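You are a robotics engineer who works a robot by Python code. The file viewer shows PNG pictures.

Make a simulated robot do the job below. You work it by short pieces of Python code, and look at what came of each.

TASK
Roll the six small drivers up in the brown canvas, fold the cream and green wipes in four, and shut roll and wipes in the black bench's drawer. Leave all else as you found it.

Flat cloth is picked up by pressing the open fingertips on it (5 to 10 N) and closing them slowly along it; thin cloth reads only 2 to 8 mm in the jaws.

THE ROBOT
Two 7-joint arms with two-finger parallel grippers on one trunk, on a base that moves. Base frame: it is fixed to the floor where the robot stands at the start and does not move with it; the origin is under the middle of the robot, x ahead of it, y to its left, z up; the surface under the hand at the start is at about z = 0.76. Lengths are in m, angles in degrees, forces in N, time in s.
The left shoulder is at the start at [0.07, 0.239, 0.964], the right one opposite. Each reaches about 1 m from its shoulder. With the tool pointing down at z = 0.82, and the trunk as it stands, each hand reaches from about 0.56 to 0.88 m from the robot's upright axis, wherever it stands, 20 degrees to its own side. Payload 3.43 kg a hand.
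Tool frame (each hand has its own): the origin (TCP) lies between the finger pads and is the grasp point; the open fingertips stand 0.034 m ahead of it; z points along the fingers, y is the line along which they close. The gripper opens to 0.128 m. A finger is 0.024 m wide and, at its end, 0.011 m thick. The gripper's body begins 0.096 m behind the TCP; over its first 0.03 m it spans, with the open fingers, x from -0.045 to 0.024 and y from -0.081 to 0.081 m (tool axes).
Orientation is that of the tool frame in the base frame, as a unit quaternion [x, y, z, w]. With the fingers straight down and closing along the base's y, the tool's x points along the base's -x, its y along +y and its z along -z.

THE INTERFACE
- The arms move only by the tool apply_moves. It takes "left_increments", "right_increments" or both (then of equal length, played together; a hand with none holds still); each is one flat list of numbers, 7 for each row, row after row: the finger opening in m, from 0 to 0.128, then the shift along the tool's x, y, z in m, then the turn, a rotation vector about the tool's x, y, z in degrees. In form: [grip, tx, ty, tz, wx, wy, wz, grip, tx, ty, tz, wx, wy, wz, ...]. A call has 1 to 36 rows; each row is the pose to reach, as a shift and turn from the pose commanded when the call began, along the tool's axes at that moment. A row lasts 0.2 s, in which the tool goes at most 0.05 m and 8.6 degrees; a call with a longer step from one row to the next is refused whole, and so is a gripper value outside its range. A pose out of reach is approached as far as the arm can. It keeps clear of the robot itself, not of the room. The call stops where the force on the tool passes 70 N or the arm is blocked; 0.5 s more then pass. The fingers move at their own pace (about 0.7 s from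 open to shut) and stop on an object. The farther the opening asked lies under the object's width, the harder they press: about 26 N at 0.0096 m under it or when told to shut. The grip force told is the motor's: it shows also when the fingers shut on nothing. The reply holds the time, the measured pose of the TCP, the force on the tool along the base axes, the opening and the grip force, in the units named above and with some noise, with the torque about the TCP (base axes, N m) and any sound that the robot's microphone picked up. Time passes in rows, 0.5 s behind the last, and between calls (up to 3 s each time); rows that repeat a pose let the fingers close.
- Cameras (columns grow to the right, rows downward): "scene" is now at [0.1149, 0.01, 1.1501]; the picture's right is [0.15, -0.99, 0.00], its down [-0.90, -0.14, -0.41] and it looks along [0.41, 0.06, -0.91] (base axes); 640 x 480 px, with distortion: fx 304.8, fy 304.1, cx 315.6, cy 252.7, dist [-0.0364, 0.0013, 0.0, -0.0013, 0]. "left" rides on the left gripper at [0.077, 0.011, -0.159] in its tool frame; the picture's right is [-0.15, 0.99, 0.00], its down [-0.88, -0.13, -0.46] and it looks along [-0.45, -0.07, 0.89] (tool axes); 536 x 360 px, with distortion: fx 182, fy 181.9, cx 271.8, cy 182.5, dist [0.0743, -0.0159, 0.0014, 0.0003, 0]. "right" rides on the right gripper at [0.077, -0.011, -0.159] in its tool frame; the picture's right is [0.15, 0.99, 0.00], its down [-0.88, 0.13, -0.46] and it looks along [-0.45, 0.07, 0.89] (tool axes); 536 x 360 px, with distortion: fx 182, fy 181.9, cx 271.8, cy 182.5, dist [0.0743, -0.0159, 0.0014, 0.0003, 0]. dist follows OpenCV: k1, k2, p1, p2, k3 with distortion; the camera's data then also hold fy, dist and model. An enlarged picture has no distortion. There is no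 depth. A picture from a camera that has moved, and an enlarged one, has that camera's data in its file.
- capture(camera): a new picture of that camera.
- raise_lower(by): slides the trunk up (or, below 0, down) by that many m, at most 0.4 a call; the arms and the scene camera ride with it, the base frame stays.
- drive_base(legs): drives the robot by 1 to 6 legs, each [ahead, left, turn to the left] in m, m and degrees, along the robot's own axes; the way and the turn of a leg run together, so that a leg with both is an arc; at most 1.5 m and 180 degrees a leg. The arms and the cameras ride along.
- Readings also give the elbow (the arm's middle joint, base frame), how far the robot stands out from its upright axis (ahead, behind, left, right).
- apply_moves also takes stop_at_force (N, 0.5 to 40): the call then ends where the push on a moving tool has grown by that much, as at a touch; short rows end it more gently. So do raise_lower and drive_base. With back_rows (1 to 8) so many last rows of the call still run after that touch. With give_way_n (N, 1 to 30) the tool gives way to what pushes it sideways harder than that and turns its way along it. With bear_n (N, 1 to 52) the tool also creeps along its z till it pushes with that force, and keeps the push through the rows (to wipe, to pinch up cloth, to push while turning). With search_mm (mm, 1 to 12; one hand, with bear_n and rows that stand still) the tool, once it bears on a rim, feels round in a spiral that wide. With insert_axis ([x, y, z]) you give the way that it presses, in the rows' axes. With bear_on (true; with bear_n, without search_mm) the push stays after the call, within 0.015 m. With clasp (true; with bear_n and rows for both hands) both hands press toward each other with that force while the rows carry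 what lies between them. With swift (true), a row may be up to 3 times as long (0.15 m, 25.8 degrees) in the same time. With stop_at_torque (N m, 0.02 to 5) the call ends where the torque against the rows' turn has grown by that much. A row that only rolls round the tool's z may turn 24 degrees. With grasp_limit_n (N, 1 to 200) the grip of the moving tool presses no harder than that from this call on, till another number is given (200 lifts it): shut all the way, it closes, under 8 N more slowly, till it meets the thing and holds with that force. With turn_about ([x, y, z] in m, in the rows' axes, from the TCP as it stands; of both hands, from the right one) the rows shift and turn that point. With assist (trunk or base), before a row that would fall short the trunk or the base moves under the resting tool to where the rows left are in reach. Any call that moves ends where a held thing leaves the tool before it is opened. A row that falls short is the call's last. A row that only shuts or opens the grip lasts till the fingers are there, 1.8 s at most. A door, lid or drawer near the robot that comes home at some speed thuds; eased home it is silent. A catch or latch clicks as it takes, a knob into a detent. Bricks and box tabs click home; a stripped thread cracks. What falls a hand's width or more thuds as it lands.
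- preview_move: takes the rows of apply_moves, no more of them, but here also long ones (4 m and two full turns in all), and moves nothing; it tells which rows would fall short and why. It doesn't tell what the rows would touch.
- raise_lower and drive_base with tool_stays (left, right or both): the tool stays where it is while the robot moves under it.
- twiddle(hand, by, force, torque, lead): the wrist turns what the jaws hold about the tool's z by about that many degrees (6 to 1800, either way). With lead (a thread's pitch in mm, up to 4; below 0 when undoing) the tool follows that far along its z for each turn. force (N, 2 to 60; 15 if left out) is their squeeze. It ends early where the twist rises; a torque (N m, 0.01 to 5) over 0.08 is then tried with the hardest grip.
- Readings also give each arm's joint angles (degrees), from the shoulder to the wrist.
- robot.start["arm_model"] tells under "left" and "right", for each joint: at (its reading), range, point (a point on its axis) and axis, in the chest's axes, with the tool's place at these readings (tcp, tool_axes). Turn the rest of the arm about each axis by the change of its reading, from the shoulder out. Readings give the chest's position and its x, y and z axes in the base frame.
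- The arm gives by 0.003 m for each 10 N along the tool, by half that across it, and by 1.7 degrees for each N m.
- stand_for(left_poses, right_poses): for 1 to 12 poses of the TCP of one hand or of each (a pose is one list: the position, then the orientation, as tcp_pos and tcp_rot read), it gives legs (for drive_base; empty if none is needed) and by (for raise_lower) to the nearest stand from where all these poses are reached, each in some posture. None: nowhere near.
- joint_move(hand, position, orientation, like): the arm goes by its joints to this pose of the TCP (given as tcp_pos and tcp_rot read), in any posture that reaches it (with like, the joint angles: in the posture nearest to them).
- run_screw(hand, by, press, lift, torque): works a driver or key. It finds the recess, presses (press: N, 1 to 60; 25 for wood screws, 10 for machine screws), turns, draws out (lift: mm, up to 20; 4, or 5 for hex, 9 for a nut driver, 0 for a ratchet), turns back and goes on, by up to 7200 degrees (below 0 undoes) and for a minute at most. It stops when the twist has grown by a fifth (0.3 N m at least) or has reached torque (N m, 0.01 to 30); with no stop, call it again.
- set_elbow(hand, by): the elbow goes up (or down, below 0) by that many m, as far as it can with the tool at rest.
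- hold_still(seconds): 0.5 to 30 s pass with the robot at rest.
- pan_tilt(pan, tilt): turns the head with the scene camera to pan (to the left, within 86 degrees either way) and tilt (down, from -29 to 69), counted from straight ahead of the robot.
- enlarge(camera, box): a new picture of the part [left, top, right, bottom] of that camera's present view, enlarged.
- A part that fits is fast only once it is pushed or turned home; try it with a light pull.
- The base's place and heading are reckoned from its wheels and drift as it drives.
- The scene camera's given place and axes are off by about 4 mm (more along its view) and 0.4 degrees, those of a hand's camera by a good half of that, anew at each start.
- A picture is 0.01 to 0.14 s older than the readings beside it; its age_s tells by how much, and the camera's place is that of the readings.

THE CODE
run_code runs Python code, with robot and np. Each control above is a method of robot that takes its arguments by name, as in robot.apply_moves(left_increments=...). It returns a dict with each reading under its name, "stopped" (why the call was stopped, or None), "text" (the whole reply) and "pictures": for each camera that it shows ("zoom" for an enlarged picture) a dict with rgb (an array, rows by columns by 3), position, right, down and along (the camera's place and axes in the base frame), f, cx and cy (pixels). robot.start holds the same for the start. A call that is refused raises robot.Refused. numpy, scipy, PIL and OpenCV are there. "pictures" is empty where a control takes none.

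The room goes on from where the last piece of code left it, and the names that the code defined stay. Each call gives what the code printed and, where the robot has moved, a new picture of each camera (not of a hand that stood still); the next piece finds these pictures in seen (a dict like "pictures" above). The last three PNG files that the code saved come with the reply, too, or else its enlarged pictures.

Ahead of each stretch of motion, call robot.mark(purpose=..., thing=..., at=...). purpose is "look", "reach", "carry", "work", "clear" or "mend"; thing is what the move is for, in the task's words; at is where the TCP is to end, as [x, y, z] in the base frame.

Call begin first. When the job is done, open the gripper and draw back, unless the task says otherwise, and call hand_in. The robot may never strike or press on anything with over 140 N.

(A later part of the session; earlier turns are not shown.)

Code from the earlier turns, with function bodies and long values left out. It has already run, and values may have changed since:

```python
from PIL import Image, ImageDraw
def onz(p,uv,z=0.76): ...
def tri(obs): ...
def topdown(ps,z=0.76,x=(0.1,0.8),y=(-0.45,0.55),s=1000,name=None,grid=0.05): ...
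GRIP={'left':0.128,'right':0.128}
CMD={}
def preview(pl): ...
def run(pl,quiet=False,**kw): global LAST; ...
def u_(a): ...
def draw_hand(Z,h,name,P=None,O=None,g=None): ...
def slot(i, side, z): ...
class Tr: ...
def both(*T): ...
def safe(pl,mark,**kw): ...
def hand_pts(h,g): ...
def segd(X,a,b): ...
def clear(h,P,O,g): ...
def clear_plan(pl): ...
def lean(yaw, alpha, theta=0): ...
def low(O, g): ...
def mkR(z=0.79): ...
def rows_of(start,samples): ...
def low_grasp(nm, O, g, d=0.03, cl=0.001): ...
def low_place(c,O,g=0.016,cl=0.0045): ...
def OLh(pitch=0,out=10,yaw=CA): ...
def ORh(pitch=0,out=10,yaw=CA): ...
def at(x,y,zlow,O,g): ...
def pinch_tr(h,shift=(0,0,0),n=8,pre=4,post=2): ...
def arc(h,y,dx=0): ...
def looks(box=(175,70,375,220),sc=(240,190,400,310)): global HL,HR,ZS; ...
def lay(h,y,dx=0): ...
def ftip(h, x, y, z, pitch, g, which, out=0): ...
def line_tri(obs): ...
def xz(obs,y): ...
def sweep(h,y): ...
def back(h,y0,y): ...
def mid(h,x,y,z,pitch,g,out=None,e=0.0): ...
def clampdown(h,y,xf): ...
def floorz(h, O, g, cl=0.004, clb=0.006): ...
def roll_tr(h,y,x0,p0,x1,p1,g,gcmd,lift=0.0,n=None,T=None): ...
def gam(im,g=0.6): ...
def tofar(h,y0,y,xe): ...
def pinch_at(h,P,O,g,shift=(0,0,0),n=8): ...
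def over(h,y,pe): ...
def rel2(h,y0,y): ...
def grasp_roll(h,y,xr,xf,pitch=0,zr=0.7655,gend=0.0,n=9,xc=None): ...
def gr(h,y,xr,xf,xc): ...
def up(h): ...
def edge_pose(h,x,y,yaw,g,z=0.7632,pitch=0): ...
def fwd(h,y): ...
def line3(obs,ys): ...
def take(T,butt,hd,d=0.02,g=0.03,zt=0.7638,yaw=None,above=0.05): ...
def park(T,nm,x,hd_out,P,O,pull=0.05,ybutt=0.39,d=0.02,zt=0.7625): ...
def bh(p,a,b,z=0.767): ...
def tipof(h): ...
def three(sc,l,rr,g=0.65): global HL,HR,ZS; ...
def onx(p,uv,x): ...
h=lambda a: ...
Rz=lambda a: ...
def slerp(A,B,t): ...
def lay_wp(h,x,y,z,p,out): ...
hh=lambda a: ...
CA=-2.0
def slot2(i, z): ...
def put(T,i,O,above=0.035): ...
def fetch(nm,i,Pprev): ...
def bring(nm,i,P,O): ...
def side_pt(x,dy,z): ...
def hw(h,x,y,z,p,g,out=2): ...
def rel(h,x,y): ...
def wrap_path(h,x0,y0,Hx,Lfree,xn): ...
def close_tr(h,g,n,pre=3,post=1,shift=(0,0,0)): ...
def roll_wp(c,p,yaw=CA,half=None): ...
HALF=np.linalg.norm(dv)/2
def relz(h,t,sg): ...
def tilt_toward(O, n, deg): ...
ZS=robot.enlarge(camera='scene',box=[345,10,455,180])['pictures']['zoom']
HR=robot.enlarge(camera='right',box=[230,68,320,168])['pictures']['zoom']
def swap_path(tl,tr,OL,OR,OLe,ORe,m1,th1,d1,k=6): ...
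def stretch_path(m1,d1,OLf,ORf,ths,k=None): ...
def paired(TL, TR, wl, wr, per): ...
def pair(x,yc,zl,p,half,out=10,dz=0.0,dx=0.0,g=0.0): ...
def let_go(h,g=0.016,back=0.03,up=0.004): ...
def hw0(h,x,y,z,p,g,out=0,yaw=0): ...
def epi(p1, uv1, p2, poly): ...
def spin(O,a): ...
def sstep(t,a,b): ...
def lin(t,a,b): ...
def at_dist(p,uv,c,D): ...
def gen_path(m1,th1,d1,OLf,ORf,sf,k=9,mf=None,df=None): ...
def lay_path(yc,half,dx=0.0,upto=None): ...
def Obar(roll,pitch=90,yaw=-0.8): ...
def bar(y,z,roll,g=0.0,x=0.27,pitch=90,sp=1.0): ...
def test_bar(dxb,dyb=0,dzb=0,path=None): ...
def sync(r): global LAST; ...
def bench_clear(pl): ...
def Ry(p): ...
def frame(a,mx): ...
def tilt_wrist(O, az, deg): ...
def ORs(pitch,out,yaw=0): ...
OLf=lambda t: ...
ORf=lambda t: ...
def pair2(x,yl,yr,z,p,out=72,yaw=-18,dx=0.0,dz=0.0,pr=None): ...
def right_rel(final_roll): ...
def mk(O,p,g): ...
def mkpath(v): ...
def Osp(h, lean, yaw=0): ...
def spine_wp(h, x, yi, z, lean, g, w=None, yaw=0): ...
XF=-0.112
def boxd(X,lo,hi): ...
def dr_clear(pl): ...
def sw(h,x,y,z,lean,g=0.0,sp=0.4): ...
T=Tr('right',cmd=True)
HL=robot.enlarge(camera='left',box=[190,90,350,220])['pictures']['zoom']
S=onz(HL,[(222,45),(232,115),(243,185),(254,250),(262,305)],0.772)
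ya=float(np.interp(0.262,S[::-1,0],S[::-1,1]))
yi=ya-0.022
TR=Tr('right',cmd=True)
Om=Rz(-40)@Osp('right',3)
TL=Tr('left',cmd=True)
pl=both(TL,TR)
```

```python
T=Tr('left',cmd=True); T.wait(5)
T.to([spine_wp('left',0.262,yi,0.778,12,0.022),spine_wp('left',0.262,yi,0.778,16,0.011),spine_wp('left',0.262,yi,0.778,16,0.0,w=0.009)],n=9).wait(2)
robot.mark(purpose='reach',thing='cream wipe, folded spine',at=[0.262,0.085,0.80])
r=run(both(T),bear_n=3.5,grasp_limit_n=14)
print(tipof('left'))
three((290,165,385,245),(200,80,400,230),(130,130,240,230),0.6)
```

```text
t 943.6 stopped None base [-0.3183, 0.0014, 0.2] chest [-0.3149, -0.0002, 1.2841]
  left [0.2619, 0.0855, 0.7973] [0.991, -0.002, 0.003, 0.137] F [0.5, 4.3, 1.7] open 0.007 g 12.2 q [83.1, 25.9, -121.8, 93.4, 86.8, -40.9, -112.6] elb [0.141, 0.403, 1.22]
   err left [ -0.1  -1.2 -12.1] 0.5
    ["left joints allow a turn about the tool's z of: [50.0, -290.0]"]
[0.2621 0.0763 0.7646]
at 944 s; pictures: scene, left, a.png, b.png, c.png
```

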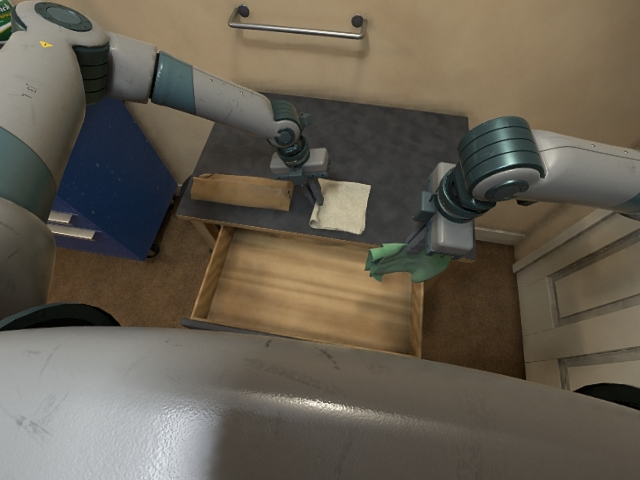

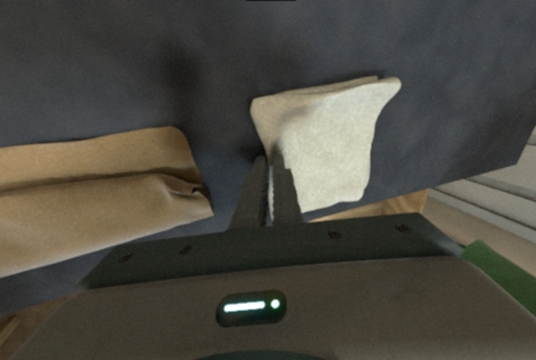

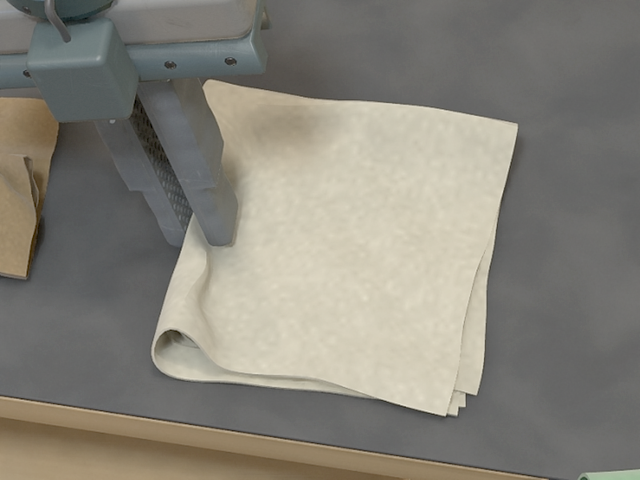

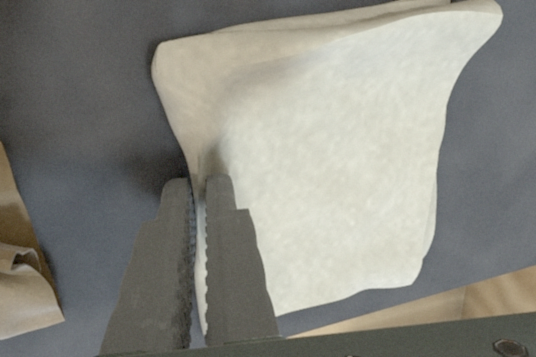

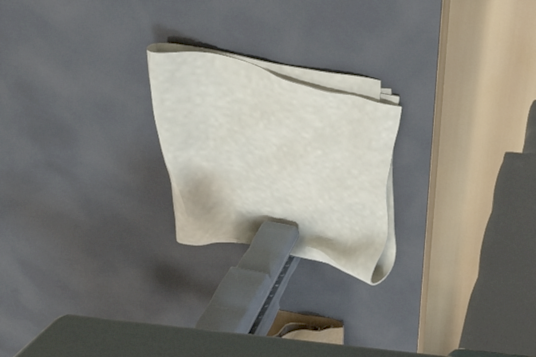

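```python
TL=Tr('left'); 
TL.to([sw('left',0.262,0.07,0.80,22,sp=0.35),sw('left',0.262,0.035,0.85,22,sp=0.45),sw('left',0.262,0.015,0.90,10,sp=0.45),mk(Rz(20)@Osp('left',5),(0.265,0.03,0.94),0.0)+(0.6,),hw0('left',0.29,0.062,0.94,2,0.0,4,0)+(0.75,)])
TR=Tr('right',cmd=True); TR.wait(len(TL.sm)-10).to([hw0('right',0.29,-0.122,0.945,2,0.0,4,0)],n=10)
pl=both(TL,TR); clear_plan(pl)
r=safe(pl,('carry','cream wipe','left'))
three((280,110,470,270),(170,60,370,240),(170,60,370,240),0.6)
```

```text
clear left {'wall': 0.315, 'rail': 0.239, 'table': 0.0099}
 clear right {'wall': 0.3385, 'rail': 0.2923, 'table': 0.1832}
 hand-hand 0.101
preview 25 rows: every row is in reach
t 949.1 stopped None base [-0.3183, 0.0014, 0.2] chest [-0.3139, -0.0008, 1.285]
  left [0.2893, 0.0635, 0.972] [0.706, 0.707, -0.016, 0.036] F [0.8, 0.2, -0.5] open 0.0046 g 13.7 q [104.1, 19.0, -122.9, 97.9, 100.2, -56.3, -17.6] elb [0.155, 0.354, 1.369]
  right [0.2879, -0.1232, 0.9776] [0.709, -0.704, -0.012, -0.04] F [-1.3, 1.5, -0.1] open 0.0051 g 12.5 q [71.7, 31.7, -74.5, 102.1, 75.2, -93.7, -23.0] elb [0.116, -0.437, 1.174]
   err left [ 0.5 -0.9 -1.9] 0.5
   err right [-0.9  1.2 -1.3] 0.5
    ["left joints allow a turn about the tool's z of: [150.0, -200.0]", "right joints allow a turn about the tool's z of: [200.0, -150.0]"]
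at 950 s; pictures: scene, right, left, a.png, b.png, c.png
```

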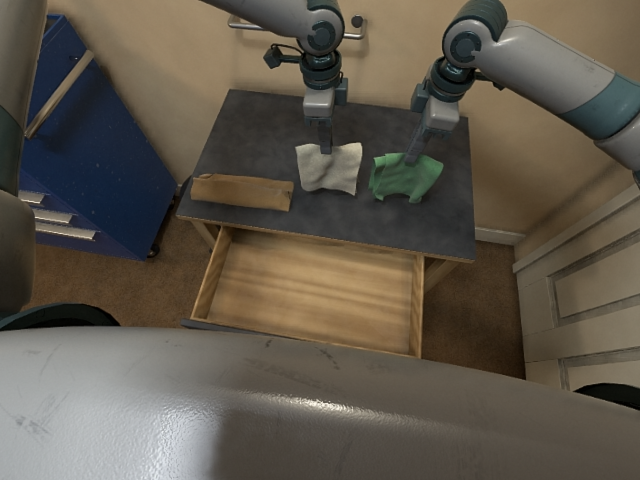

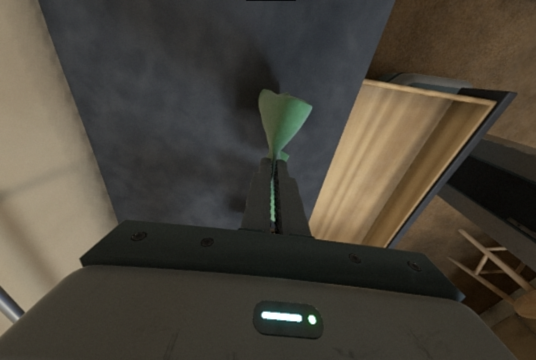

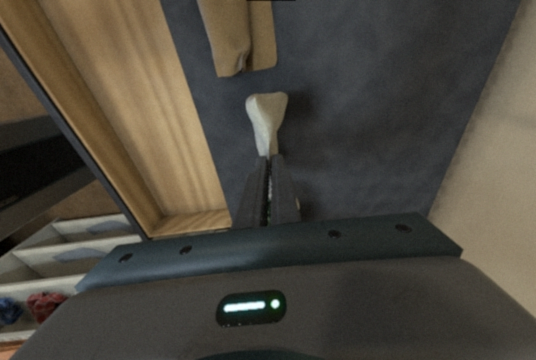

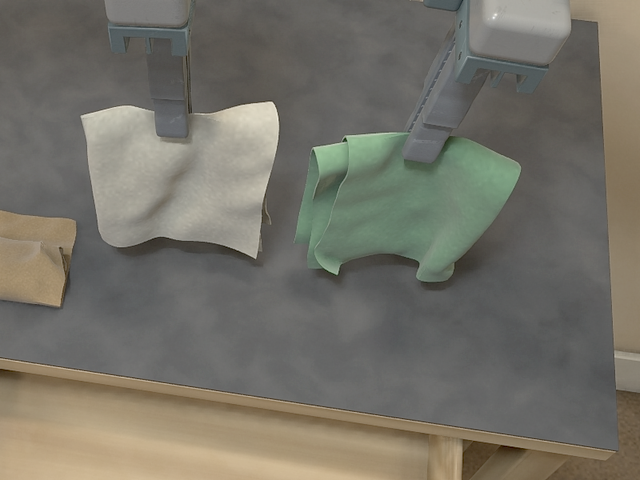

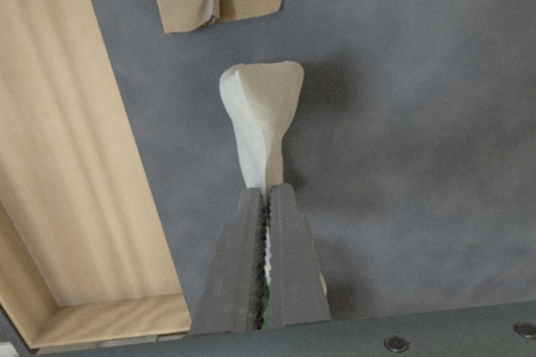

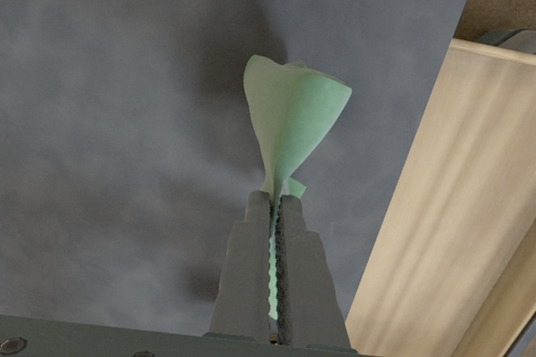

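```python
def two(x,zl,zr,p,yl=0.062,yr=-0.122,out=4): return hw0('left',x,yl,zl,p,0.0,out,0),hw0('right',x,yr,zr,p,0.0,out,0)
W2=[two(0.29,0.918,0.93,5),two(0.255,0.908,0.919,12),two(0.215,0.895,0.904,20),two(0.17,0.873,0.881,28),two(0.122,0.84,0.846,35),two(0.088,0.803,0.806,40)]
TL=Tr('left',cmd=True); TR=Tr('right',cmd=True); paired(TL,TR,[w[0] for w in W2],[w[1] for w in W2],3)
pl=both(TL,TR); clear_plan(pl); print(dr_clear(pl))
r=safe(pl,('carry','cream and green wipes','left'))
if r: three((280,170,460,310),(170,60,410,240),(130,60,370,240),0.6)
```

```text
clear left {'wall': 0.339, 'rail': 0.2716, 'table': 0.0353}
 clear right {'wall': 0.339, 'rail': 0.2926, 'table': 0.0383}
 hand-hand 0.102
{'left': {'front': 0.1359, 'side': 0.2648, 'floor': 0.1593, 'bench': 0.0761}, 'right': {'front': 0.1387, 'side': 0.1142, 'floor': 0.1623, 'bench': 0.0782}}
preview 18 rows: every row is in reach
t 955.2 stopped None base [-0.3183, 0.0014, 0.2] chest [-0.3161, -0.0011, 1.2844]
  left [0.066, 0.0622, 0.8283] [0.672, 0.658, 0.217, 0.262] F [-0.9, 0.1, 0.7] open 0.0046 g 12.8 q [70.5, 11.3, -134.7, 136.0, 11.5, -103.3, 48.8] elb [0.142, 0.302, 1.121]
  right [0.0657, -0.1238, 0.8303] [0.674, -0.655, 0.217, -0.265] F [-2.3, 1.5, -0.4] open 0.0049 g 11.9 q [42.3, 36.7, -103.7, 140.4, -6.8, -100.0, 9.3] elb [-0.011, -0.47, 1.012]
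   err left [-0.2 -2.2 -0.7] 0.5
   err right [-0.5  0.6 -1.7] 0.3
    ["left joints allow a turn about the tool's z of: [240.0, -240.0]", "right joints allow a turn about the tool's z of: [250.0, -220.0]"]
at 955 s; pictures: scene, right, left, a.png, b.png, c.png
```

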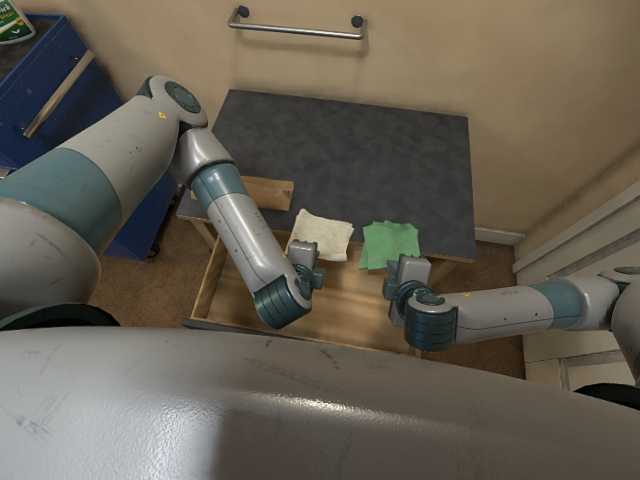

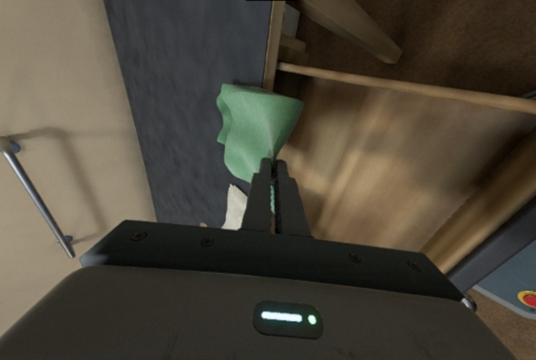

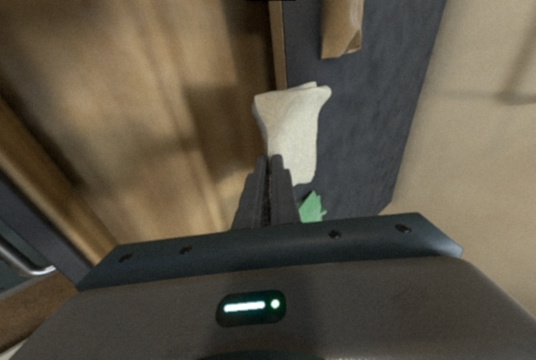

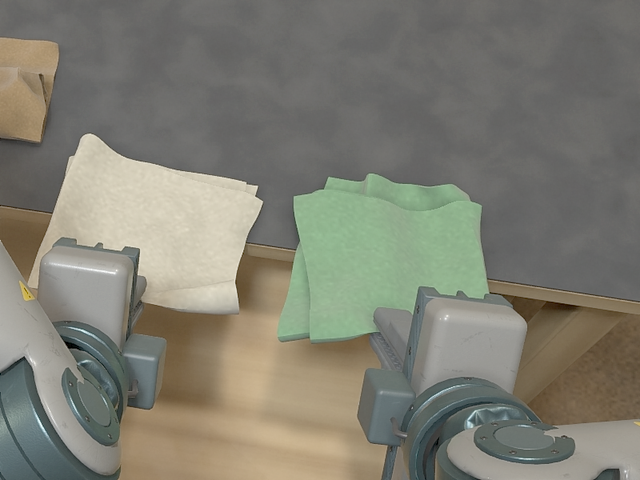

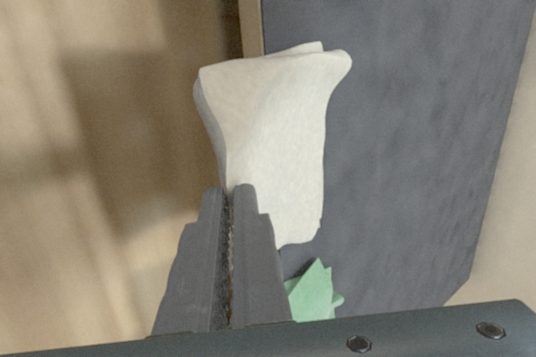

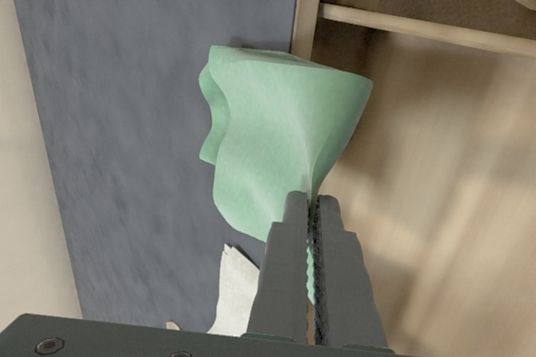

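```python
W3=[two(0.062,0.762,0.765,33),two(0.042,0.715,0.717,27),two(0.028,0.675,0.675,23),two(0.008,0.657,0.657,22,yr=-0.121),two(0.006,0.655,0.655,22,yr=-0.121)]
TL=Tr('left',cmd=True); TR=Tr('right',cmd=True); paired(TL,TR,[w[0] for w in W3],[w[1] for w in W3],3)
pl=both(TL,TR); clear_plan(pl); print(dr_clear(pl))
r=safe(pl,('carry','cream and green wipes','left'))
if r: three((270,210,450,350),(170,40,450,250),(100,40,370,250),0.6)
```

```text
clear left {'wall': 0.5972, 'rail': 0.5557, 'table': -0.1099}
 clear right {'wall': 0.5972, 'rail': 0.5683, 'table': -0.1099}
 hand-hand 0.101
{'left': {'front': 0.0192, 'side': 0.1799, 'floor': 0.0141, 'bench': 0.0753}, 'right': {'front': 0.0192, 'side': 0.0701, 'floor': 0.0141, 'bench': 0.0767}}
preview 15 rows: every row is in reach
t 958.6 stopped None base [-0.3183, 0.0014, 0.2] chest [-0.3167, -0.0009, 1.2846]
  left [-0.0074, 0.0621, 0.6864] [0.697, 0.691, 0.108, 0.159] F [0.5, 0.4, 0.3] open 0.0046 g 13.0 q [51.0, 20.0, -126.0, 121.3, 10.2, -85.2, 34.5] elb [0.057, 0.362, 1.011]
  right [-0.0073, -0.1233, 0.6851] [0.699, -0.688, 0.111, -0.161] F [-1.9, 1.7, 0.6] open 0.0049 g 11.4 q [33.6, 36.3, -104.9, 124.5, 1.5, -82.9, 12.1] elb [-0.054, -0.467, 0.977]
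   err left [-0.7 -2.3 -0. ] 0.4
   err right [-0.6  0.1 -1.3] 0.3
    ["left joints allow a turn about the tool's z of: [230.0, -240.0]", "right joints allow a turn about the tool's z of: [250.0, -220.0]"]
at 959 s; pictures: scene, right, left, a.png, b.png, c.png
```

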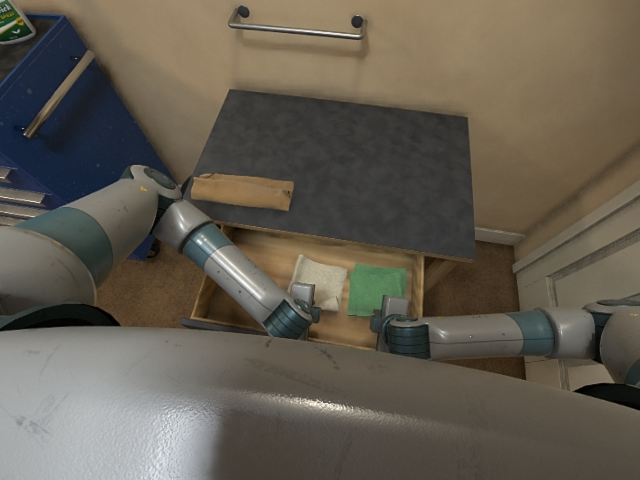

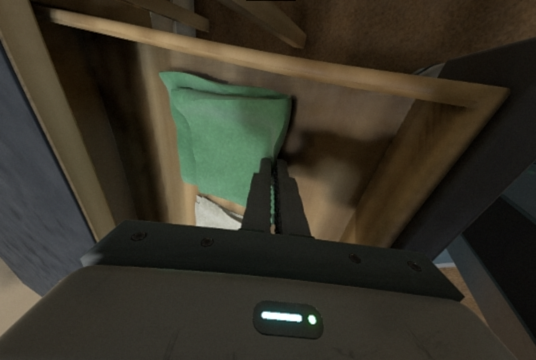

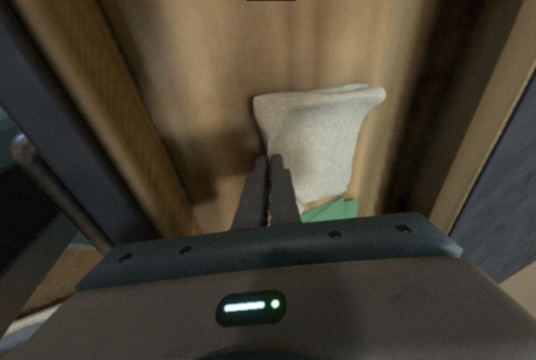

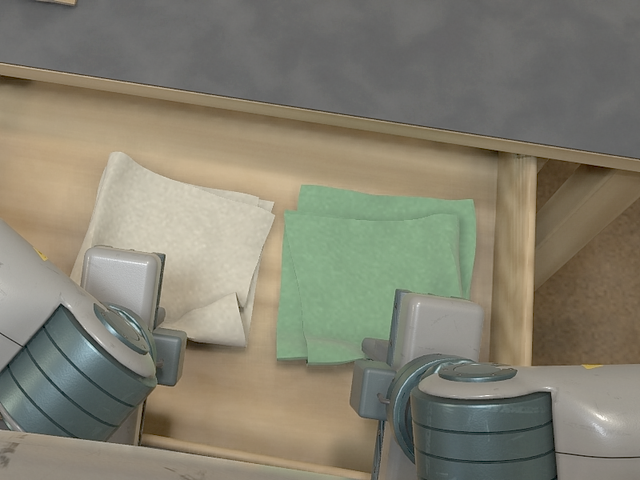

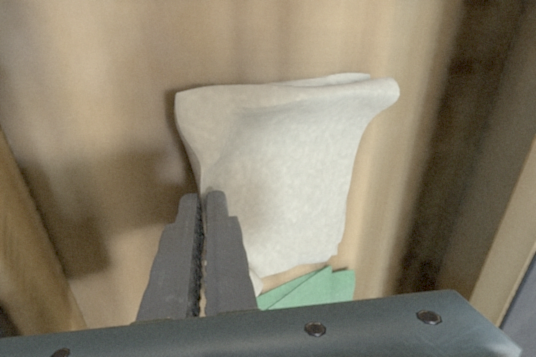

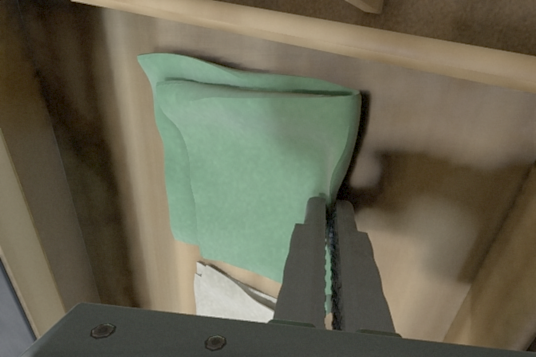

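```python
def rel(h,y,x0):
    T=Tr(h,cmd=True)
    T.to([hw0(h,x0,y,0.649,22,0.0,4,0)+(0.3,)],n=2)
    T.to([hw0(h,x0-0.010,y,0.648,20,0.03,4,0)],n=3).to([hw0(h,x0-0.028,y,0.675,16,0.036,4,0)+(0.5,),hw0(h,x0-0.02,y,0.75,8,0.045,6,0)],n=6)
    return T
TL=rel('left',0.062,0.008); TR=rel('right',-0.121,0.012)
pl=both(TL,TR); print(dr_clear(pl))
r=safe(pl,('clear','cream and green wipes','left'))
if r: three((270,220,450,355),(170,60,450,270),(100,60,370,270),0.6)
```

```text
{'left': {'front': 0.0132, 'side': 0.1765, 'floor': 0.0023, 'bench': 0.1337}, 'right': {'front': 0.0132, 'side': 0.0681, 'floor': 0.0023, 'bench': 0.1297}}
preview 11 rows: every row is in reach
t 961.5 stopped None base [-0.3183, 0.0014, 0.2] chest [-0.3162, -0.0008, 1.2848]
  left [-0.0172, 0.0631, 0.7837] [0.706, 0.703, 0.01, 0.086] F [0.4, 0.6, -0.5] open 0.0462 g 0.1 q [60.7, 24.1, -117.5, 134.5, 33.3, -82.9, 30.5] elb [0.093, 0.389, 1.075]
  right [-0.0138, -0.1244, 0.7821] [0.708, -0.701, 0.012, -0.087] F [-1.4, 1.3, -0.4] open 0.044 g 0.0 q [43.1, 39.2, -97.8, 137.7, 28.9, -88.2, 9.3] elb [-0.011, -0.485, 1.025]
   err left [-0.5 -2.5  0.2] 0.3
   err right [-1.1  0.2 -1.4] 0.2
    ["left joints allow a turn about the tool's z of: [230.0, -240.0]", "right joints allow a turn about the tool's z of: [250.0, -220.0]"]
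at 962 s; pictures: scene, right, left, a.png, b.png, c.png
```

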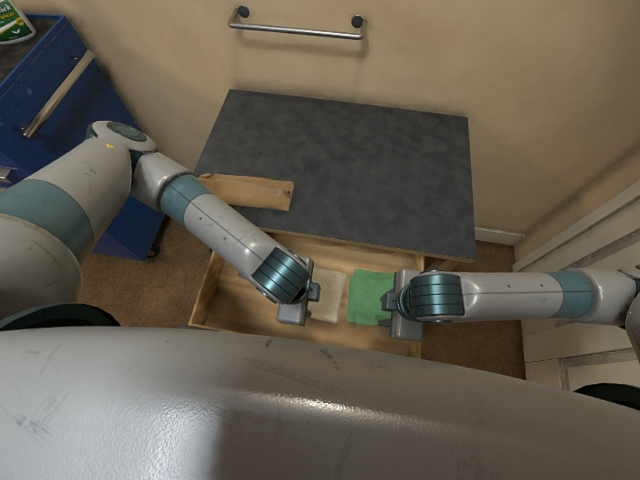

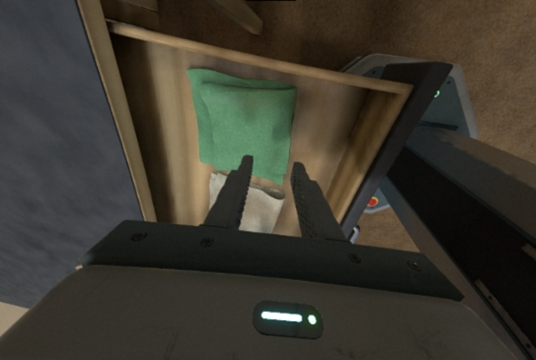

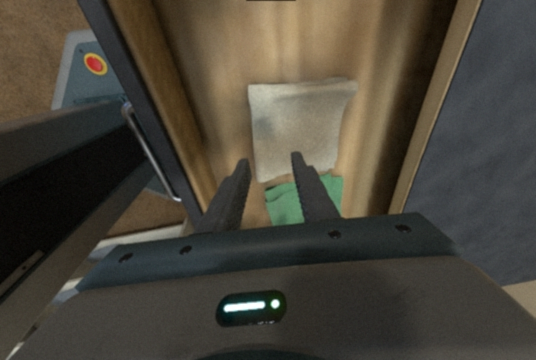

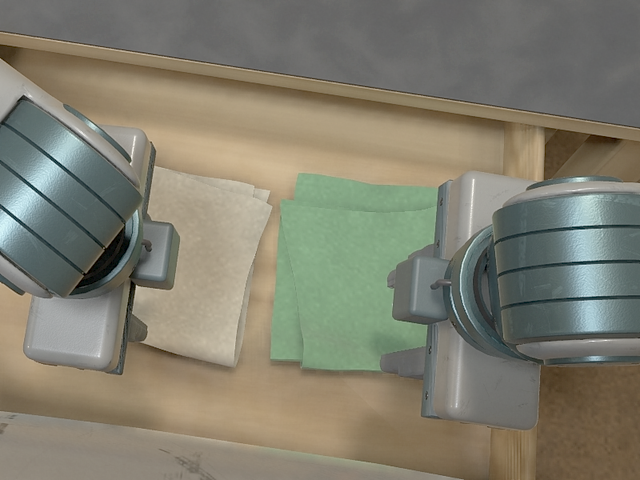

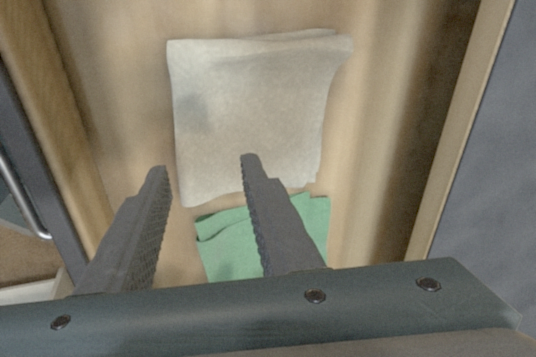

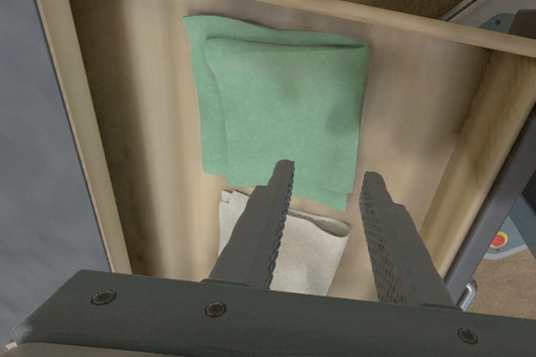

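```python
print('cream',onz(HL,[(167,42),(181,205),(350,38),(318,183)],0.647).round(3))
print('green',onz(HR,[(368,42),(347,210),(184,17),(203,172)],0.64).round(3))
print('front inner top',onz(HL,[(14,0),(112,205)],0.722).round(3))
TL=Tr('left',cmd=True); TR=Tr('right',cmd=True)
TL.to([hw0('left',0.06,0.18,0.83,2,0.07,6,-1),hw0('left',0.255,0.405,0.865,0,0.092,0,-2)])
TR.to([hw0('right',0.07,-0.05,0.83,2,0.07,6,-1),hw0('right',0.255,0.16,0.865,0,0.092,0,-2)],n=len(TL.sm))
pl=both(TL,TR); print(dr_clear(pl)); clear_plan(pl)
r=safe(pl,('reach','canvas roll','left'))
if r: three((170,150,320,240),(180,90,360,240),(180,90,360,240),0.6)
```

```text
cream [[-0.019  0.132  0.647]
 [-0.036 -0.021  0.647]
 [ 0.136  0.111  0.647]
 [ 0.115 -0.028  0.647]]
green [[-0.015 -0.194  0.64 ]
 [-0.028 -0.032  0.64 ]
 [ 0.142 -0.187  0.64 ]
 [ 0.135 -0.041  0.64 ]]
front inner top [[-0.095  0.169  0.722]
 [-0.084  0.038  0.722]]
{'left': {'front': 0.0619, 'side': 0.1274, 'floor': 0.1208, 'bench': 0.0774}, 'right': {'front': 0.0676, 'side': 0.1047, 'floor': 0.1221, 'bench': 0.0755}}
 clear left {'wall': 0.3656, 'rail': 0.2917, 'table': -0.0032}
 clear right {'wall': 0.3656, 'rail': 0.2898, 'table': -0.0019}
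 hand-hand 0.125
preview 11 rows: every row is in reach
t 965.3 stopped None base [-0.3183, 0.0014, 0.2] chest [-0.3146, 0.0024, 1.2839]
  left [0.254, 0.4043, 0.8962] [0.718, 0.696, -0.006, 0.0] F [0.7, 0.4, 0.0] open 0.0929 g 0.0 q [92.8, 57.2, -117.8, 99.5, 87.6, -64.6, -49.6] elb [0.005, 0.584, 1.282]
  right [0.2539, 0.161, 0.8972] [-0.697, 0.718, 0.0, 0.0] F [-1.7, 1.5, 0.3] open 0.0907 g 0.0 q [68.2, -5.8, -81.9, 73.3, 66.0, -93.0, -11.2] elb [0.145, -0.163, 1.131]
   err left [-1.  -0.7 -2.8] 0.7
   err right [-1.1  1.  -1.8] 0.3
    ["left joints allow a turn about the tool's z of: [120.0, -220.0]", "right joints allow a turn about the tool's z of: [200.0, -160.0]"]
at 965 s; pictures: scene, right, left, a.png, b.png, c.png
```

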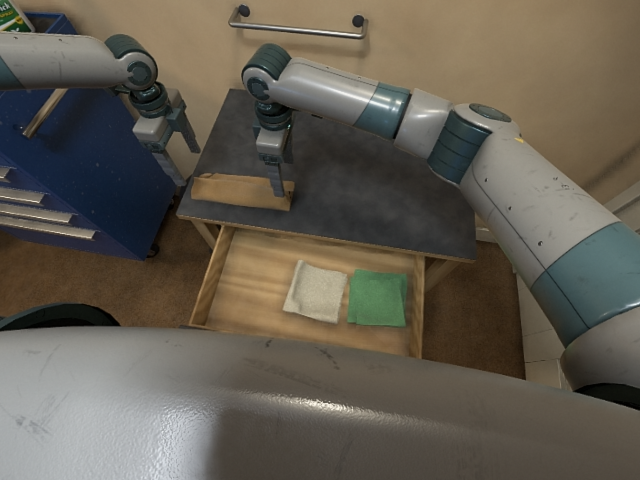

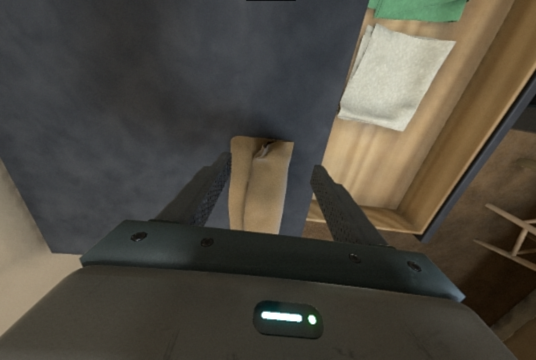

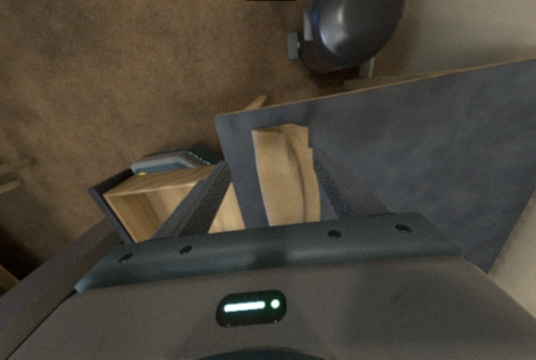

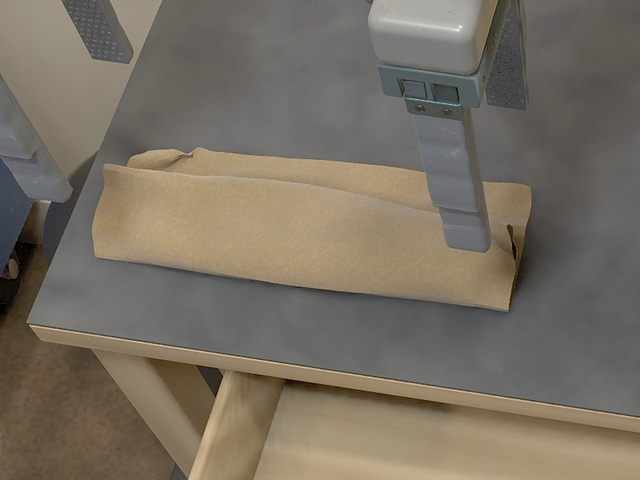

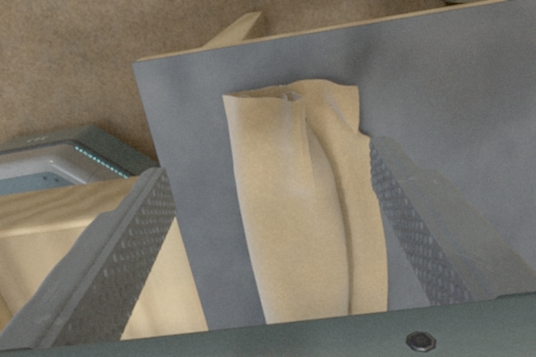

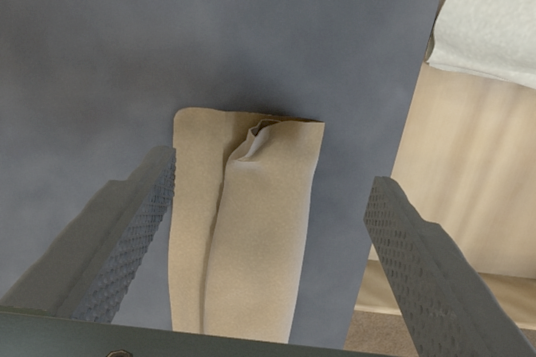

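```python
print(HALF)
print('R near',tri([(ZS,(509,311)),(HR,(324,123))]),'R tail',tri([(ZS,(531,187)),(HR,(175,110))]),'R top',tri([(ZS,(510,224)),(HR,(232,160))]))
print('L near',tri([(ZS,(95,257)),(HL,(223,95))]),'L top',tri([(ZS,(105,165)),(HL,(303,97))]))
print('tail L',onz(HL,[(357,86),(361,130),(375,190),(387,290)],0.763).round(4))
print('tail R',onz(HR,[(175,110),(172,200),(170,300)],0.763).round(4))
print('near side R',onz(HR,[(324,123),(312,190),(300,290)],0.772).round(4),'far side R',onz(HR,[(228,160),(215,220),(204,300)],0.778).round(4))
print('near side L',onz(HL,[(223,95),(235,190),(255,290)],0.772).round(4),'far side L',onz(HL,[(306,100),(325,160),(342,220),(350,290)],0.778).round(4))
print('bench left',onz(HL,[(133,62),(400,20)],0.76).round(4))
```

```text
0.12353352781584061
R near (array([0.2203, 0.1528, 0.7676]), array([0.0021, 0.0021])) R tail (array([0.3184, 0.1564, 0.7669]), array([0.0016, 0.0016])) R top (array([0.2753, 0.1688, 0.7895]), array([0.0107, 0.0107]))
L near (array([0.2238, 0.4276, 0.7603]), array([0.0019, 0.0019])) L top (array([0.2741, 0.4247, 0.7935]), array([0.0024, 0.0024]))
tail L [[0.3121 0.4171 0.763 ]
 [0.3122 0.3876 0.763 ]
 [0.3184 0.3415 0.763 ]
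 [0.3218 0.2502 0.763 ]]
tail R [[0.3194 0.1591 0.763 ]
 [0.3204 0.2253 0.763 ]
 [0.3208 0.3166 0.763 ]]
near side R [[0.221  0.1539 0.772 ]
 [0.2213 0.2017 0.772 ]
 [0.2171 0.2876 0.772 ]] far side R [[0.281  0.1844 0.778 ]
 [0.2869 0.2302 0.778 ]
 [0.2914 0.3016 0.778 ]]
near side L [[0.2269 0.4285 0.772 ]
 [0.2201 0.363  0.772 ]
 [0.2171 0.2755 0.772 ]] far side L [[0.2779 0.4175 0.778 ]
 [0.2847 0.3763 0.778 ]
 [0.2911 0.3294 0.778 ]
 [0.2908 0.2671 0.778 ]]
bench left [[0.1732 0.4566 0.76  ]
 [0.3418 0.4511 0.76  ]]
at 965 s; pictures: none, as the robot has not moved
```

```python
TL=Tr('left',cmd=True); TR=Tr('right',cmd=True)
TL.to([hw0('left',0.2615,0.4115,0.82,0,0.091,0,-1),hw0('left',0.2615,0.4115,0.768,0,0.091,0,-1)+(0.5,)],n=6)
TR.to([hw0('right',0.2625,0.164,0.82,0,0.097,0,-1),hw0('right',0.2625,0.164,0.768,0,0.097,0,-1)+(0.5,)],n=6)
pl=both(TL,TR)
r=safe(pl,('reach','canvas roll','left'))
print(tipof('left'),tipof('right'))
three((170,150,320,240),(180,110,360,250),(180,110,360,250),0.6)
```

```text
preview 6 rows: every row is in reach
t 967.0 stopped None base [-0.3183, 0.0014, 0.2] chest [-0.3147, 0.0024, 1.2815]
  left [0.26, 0.4095, 0.7996] [0.713, 0.701, -0.004, -0.001] F [0.7, 0.3, 0.4] open 0.0899 g 0.1 q [83.6, 52.5, -119.9, 90.7, 84.9, -55.2, -50.3] elb [0.028, 0.563, 1.234]
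  right [0.2616, 0.1646, 0.8005] [-0.702, 0.712, -0.002, 0.001] F [-0.9, 1.5, 0.9] open 0.0969 g 0.1 q [62.5, -8.4, -86.4, 62.2, 61.9, -83.9, -17.8] elb [0.123, -0.144, 1.09]
   err left [-1.5 -2.  -2.4] 0.5
   err right [-0.9  0.6 -1.5] 0.3
    ["left joints allow a turn about the tool's z of: [120.0, -220.0]", "right joints allow a turn about the tool's z of: [200.0, -150.0]"]
[0.2598 0.4094 0.7656] [0.2617 0.1646 0.7665]
at 967 s; pictures: scene, right, left, a.png, b.png, c.png
```

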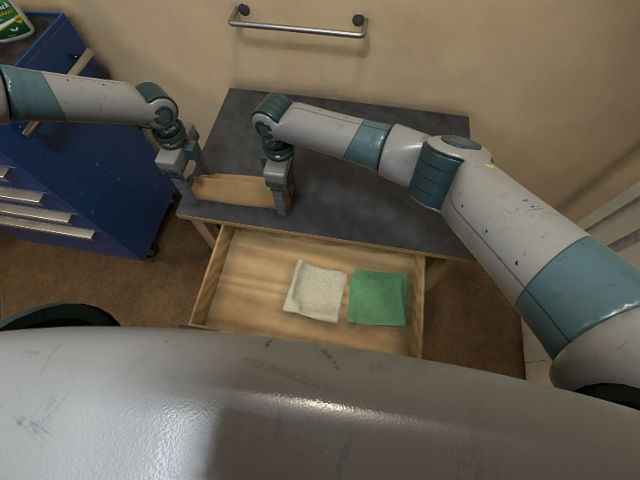

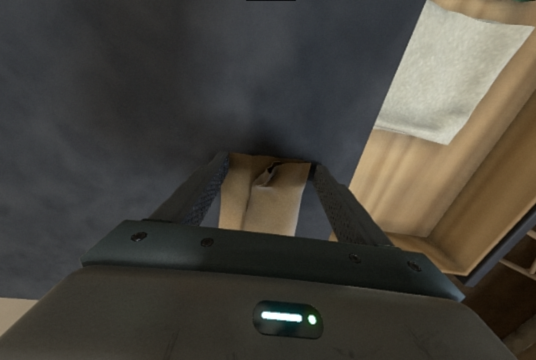

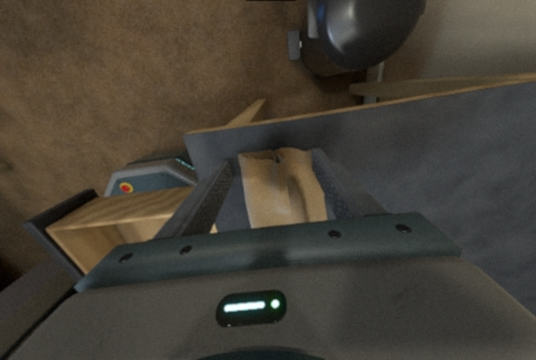

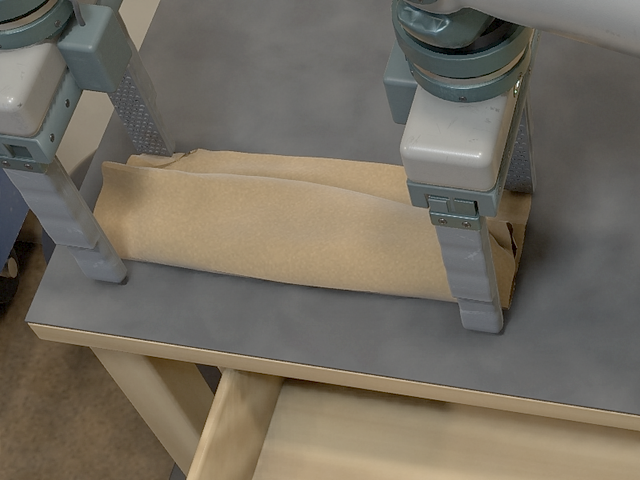

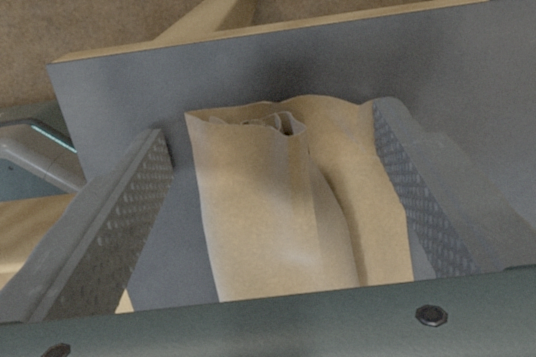

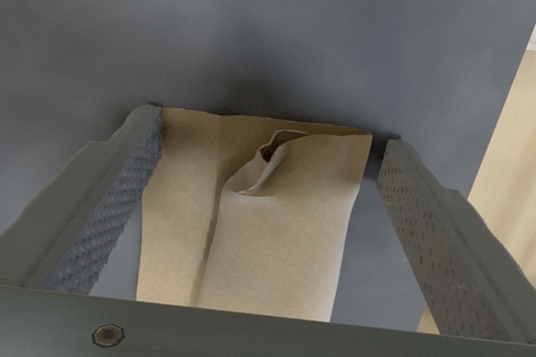

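```python
import inspect
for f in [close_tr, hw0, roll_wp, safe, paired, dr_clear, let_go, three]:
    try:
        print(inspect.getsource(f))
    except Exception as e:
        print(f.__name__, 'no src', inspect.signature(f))
print(GRIP, CMD)
```

```text
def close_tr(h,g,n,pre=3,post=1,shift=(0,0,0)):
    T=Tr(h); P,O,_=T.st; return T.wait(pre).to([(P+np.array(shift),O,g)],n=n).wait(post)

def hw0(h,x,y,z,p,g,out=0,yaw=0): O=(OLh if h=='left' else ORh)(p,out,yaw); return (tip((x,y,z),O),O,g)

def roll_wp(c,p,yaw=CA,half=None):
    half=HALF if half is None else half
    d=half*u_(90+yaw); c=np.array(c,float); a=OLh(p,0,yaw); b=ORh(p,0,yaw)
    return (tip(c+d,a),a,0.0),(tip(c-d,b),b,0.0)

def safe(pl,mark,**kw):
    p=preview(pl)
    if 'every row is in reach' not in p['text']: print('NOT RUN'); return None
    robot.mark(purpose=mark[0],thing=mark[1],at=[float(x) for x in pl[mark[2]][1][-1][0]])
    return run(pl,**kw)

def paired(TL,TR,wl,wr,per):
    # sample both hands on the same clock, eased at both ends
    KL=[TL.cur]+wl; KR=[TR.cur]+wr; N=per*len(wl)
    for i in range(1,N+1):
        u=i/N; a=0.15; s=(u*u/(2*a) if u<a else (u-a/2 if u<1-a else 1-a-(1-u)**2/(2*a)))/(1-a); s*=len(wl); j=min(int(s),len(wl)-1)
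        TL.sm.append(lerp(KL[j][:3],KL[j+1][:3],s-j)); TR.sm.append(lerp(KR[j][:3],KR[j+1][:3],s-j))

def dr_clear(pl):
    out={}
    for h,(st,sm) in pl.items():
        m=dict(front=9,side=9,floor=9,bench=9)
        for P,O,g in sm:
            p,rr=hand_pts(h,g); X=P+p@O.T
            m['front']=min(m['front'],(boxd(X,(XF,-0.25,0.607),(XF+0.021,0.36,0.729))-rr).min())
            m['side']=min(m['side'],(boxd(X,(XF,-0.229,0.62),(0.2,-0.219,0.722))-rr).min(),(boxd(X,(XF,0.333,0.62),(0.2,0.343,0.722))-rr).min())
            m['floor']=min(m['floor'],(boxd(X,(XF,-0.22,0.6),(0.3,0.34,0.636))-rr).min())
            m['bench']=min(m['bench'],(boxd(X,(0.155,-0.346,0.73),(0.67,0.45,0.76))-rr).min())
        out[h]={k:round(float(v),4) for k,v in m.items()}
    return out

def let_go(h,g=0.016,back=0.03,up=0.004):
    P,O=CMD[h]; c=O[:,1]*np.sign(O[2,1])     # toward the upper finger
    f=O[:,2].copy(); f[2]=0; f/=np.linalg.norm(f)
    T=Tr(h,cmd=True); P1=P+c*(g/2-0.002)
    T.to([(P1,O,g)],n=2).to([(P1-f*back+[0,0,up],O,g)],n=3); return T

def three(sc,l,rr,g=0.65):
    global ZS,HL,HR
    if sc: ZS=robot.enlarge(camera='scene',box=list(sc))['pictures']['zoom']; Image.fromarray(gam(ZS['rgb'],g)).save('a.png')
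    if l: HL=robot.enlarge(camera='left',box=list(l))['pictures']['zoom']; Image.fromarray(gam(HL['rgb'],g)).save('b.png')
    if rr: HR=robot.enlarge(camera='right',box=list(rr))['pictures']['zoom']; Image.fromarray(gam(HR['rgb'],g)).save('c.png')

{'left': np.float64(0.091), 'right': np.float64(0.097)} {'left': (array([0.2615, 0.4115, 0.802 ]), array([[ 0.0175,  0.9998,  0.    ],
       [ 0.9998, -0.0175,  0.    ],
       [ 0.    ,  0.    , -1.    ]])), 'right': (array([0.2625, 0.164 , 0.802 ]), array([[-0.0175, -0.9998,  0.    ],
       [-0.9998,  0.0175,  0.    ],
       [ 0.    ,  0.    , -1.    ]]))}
at 967 s; pictures: none, as the robot has not moved
```

```python
three((150,70,490,380),(0,0,536,360),(0,0,536,360))
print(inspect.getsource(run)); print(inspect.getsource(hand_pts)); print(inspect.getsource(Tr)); print(XF,CA,HALF)
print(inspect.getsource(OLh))
```

```text
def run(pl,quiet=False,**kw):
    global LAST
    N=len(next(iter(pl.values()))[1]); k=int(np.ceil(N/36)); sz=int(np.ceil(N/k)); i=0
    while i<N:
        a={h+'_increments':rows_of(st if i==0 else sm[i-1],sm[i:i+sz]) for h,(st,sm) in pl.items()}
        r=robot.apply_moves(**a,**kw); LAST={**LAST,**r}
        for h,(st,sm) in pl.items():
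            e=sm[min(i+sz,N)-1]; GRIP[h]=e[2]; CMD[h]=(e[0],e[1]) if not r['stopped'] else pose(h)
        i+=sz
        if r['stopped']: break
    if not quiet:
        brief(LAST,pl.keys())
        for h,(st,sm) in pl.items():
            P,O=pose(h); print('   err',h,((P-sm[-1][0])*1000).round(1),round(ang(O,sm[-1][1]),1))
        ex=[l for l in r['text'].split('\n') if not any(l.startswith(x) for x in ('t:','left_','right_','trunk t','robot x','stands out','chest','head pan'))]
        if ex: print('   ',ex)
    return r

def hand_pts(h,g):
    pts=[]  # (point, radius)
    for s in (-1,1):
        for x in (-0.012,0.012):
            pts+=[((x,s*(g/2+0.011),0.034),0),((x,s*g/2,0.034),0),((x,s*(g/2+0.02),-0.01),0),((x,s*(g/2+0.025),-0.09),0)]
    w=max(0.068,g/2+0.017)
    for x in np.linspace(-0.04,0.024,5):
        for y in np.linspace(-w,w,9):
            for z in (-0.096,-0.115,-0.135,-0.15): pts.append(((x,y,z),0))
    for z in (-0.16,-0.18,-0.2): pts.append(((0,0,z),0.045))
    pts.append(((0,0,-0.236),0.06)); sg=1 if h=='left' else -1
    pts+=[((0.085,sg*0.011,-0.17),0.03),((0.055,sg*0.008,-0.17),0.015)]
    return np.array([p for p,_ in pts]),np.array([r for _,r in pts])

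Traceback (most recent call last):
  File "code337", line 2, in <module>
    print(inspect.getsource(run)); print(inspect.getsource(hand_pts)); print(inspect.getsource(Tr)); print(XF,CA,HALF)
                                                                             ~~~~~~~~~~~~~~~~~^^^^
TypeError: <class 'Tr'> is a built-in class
at 967 s; pictures: a.png, b.png, c.png
```

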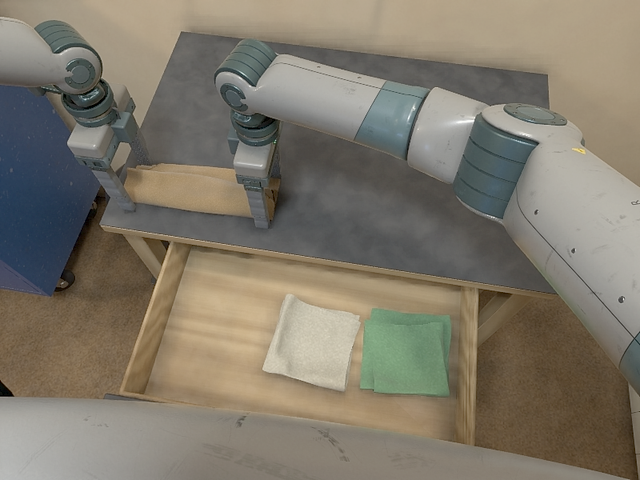

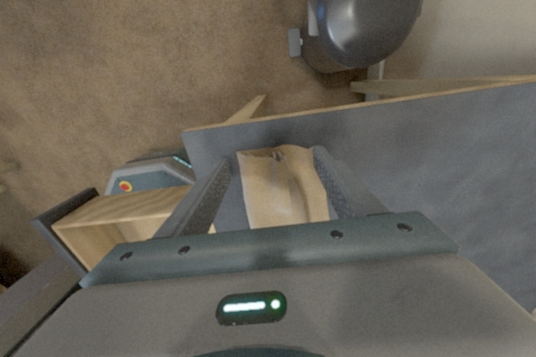

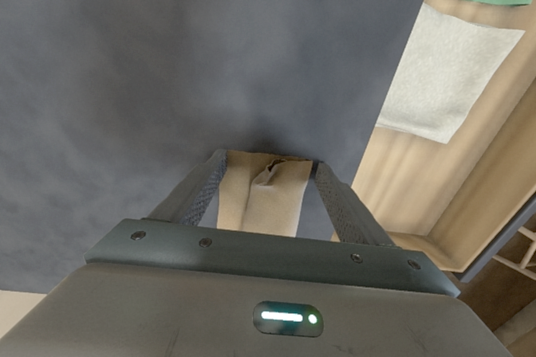

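```python
D=topdown if 'topdown' in globals() else None
def rw(x,yc,z,p,half=0.1235,yaw=0.0,g=0.0,out=0):
    d=half*np.array([-np.sin(np.radians(yaw)),np.cos(np.radians(yaw)),0])
    return hw0('left',x+d[0],yc+d[1],z,p,g,out,yaw-1), hw0('right',x-d[0],yc-d[1],z,p,g,out,yaw-1)
def carry_plan(W,per):
    TL=Tr('left',cmd=True); TR=Tr('right',cmd=True)
    paired(TL,TR,[w[0] for w in W],[w[1] for w in W],per); return both(TL,TR)
for pe in (-30,-36,-42):
    W=[rw(0.25,0.286,0.81,0,0.122),rw(0.17,0.22,0.83,-8,0.122),rw(0.07,0.172,0.80,-20,0.122),rw(-0.01,0.172,0.735,pe+6,0.122),rw(-0.062,0.172,0.648,pe,0.122)]
    pl=carry_plan(W,5)
    preview(pl); print(pe,dr_clear(pl))
```

```text
preview 25 rows: every row is in reach
-30 {'left': {'front': 0.0193, 'side': 0.0178, 'floor': 0.0065, 'bench': 0.0093}, 'right': {'front': 0.0193, 'side': 0.1631, 'floor': 0.0065, 'bench': 0.0093}}
preview 25 rows: every row is in reach
-36 {'left': {'front': 0.0199, 'side': 0.0171, 'floor': 0.0055, 'bench': 0.0093}, 'right': {'front': 0.0199, 'side': 0.1631, 'floor': 0.0055, 'bench': 0.0093}}
preview 25 rows: every row is in reach
-42 {'left': {'front': 0.0206, 'side': 0.017, 'floor': 0.0046, 'bench': 0.0093}, 'right': {'front': 0.0206, 'side': 0.1631, 'floor': 0.0046, 'bench': 0.0093}}
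at 967 s; pictures: scene
```

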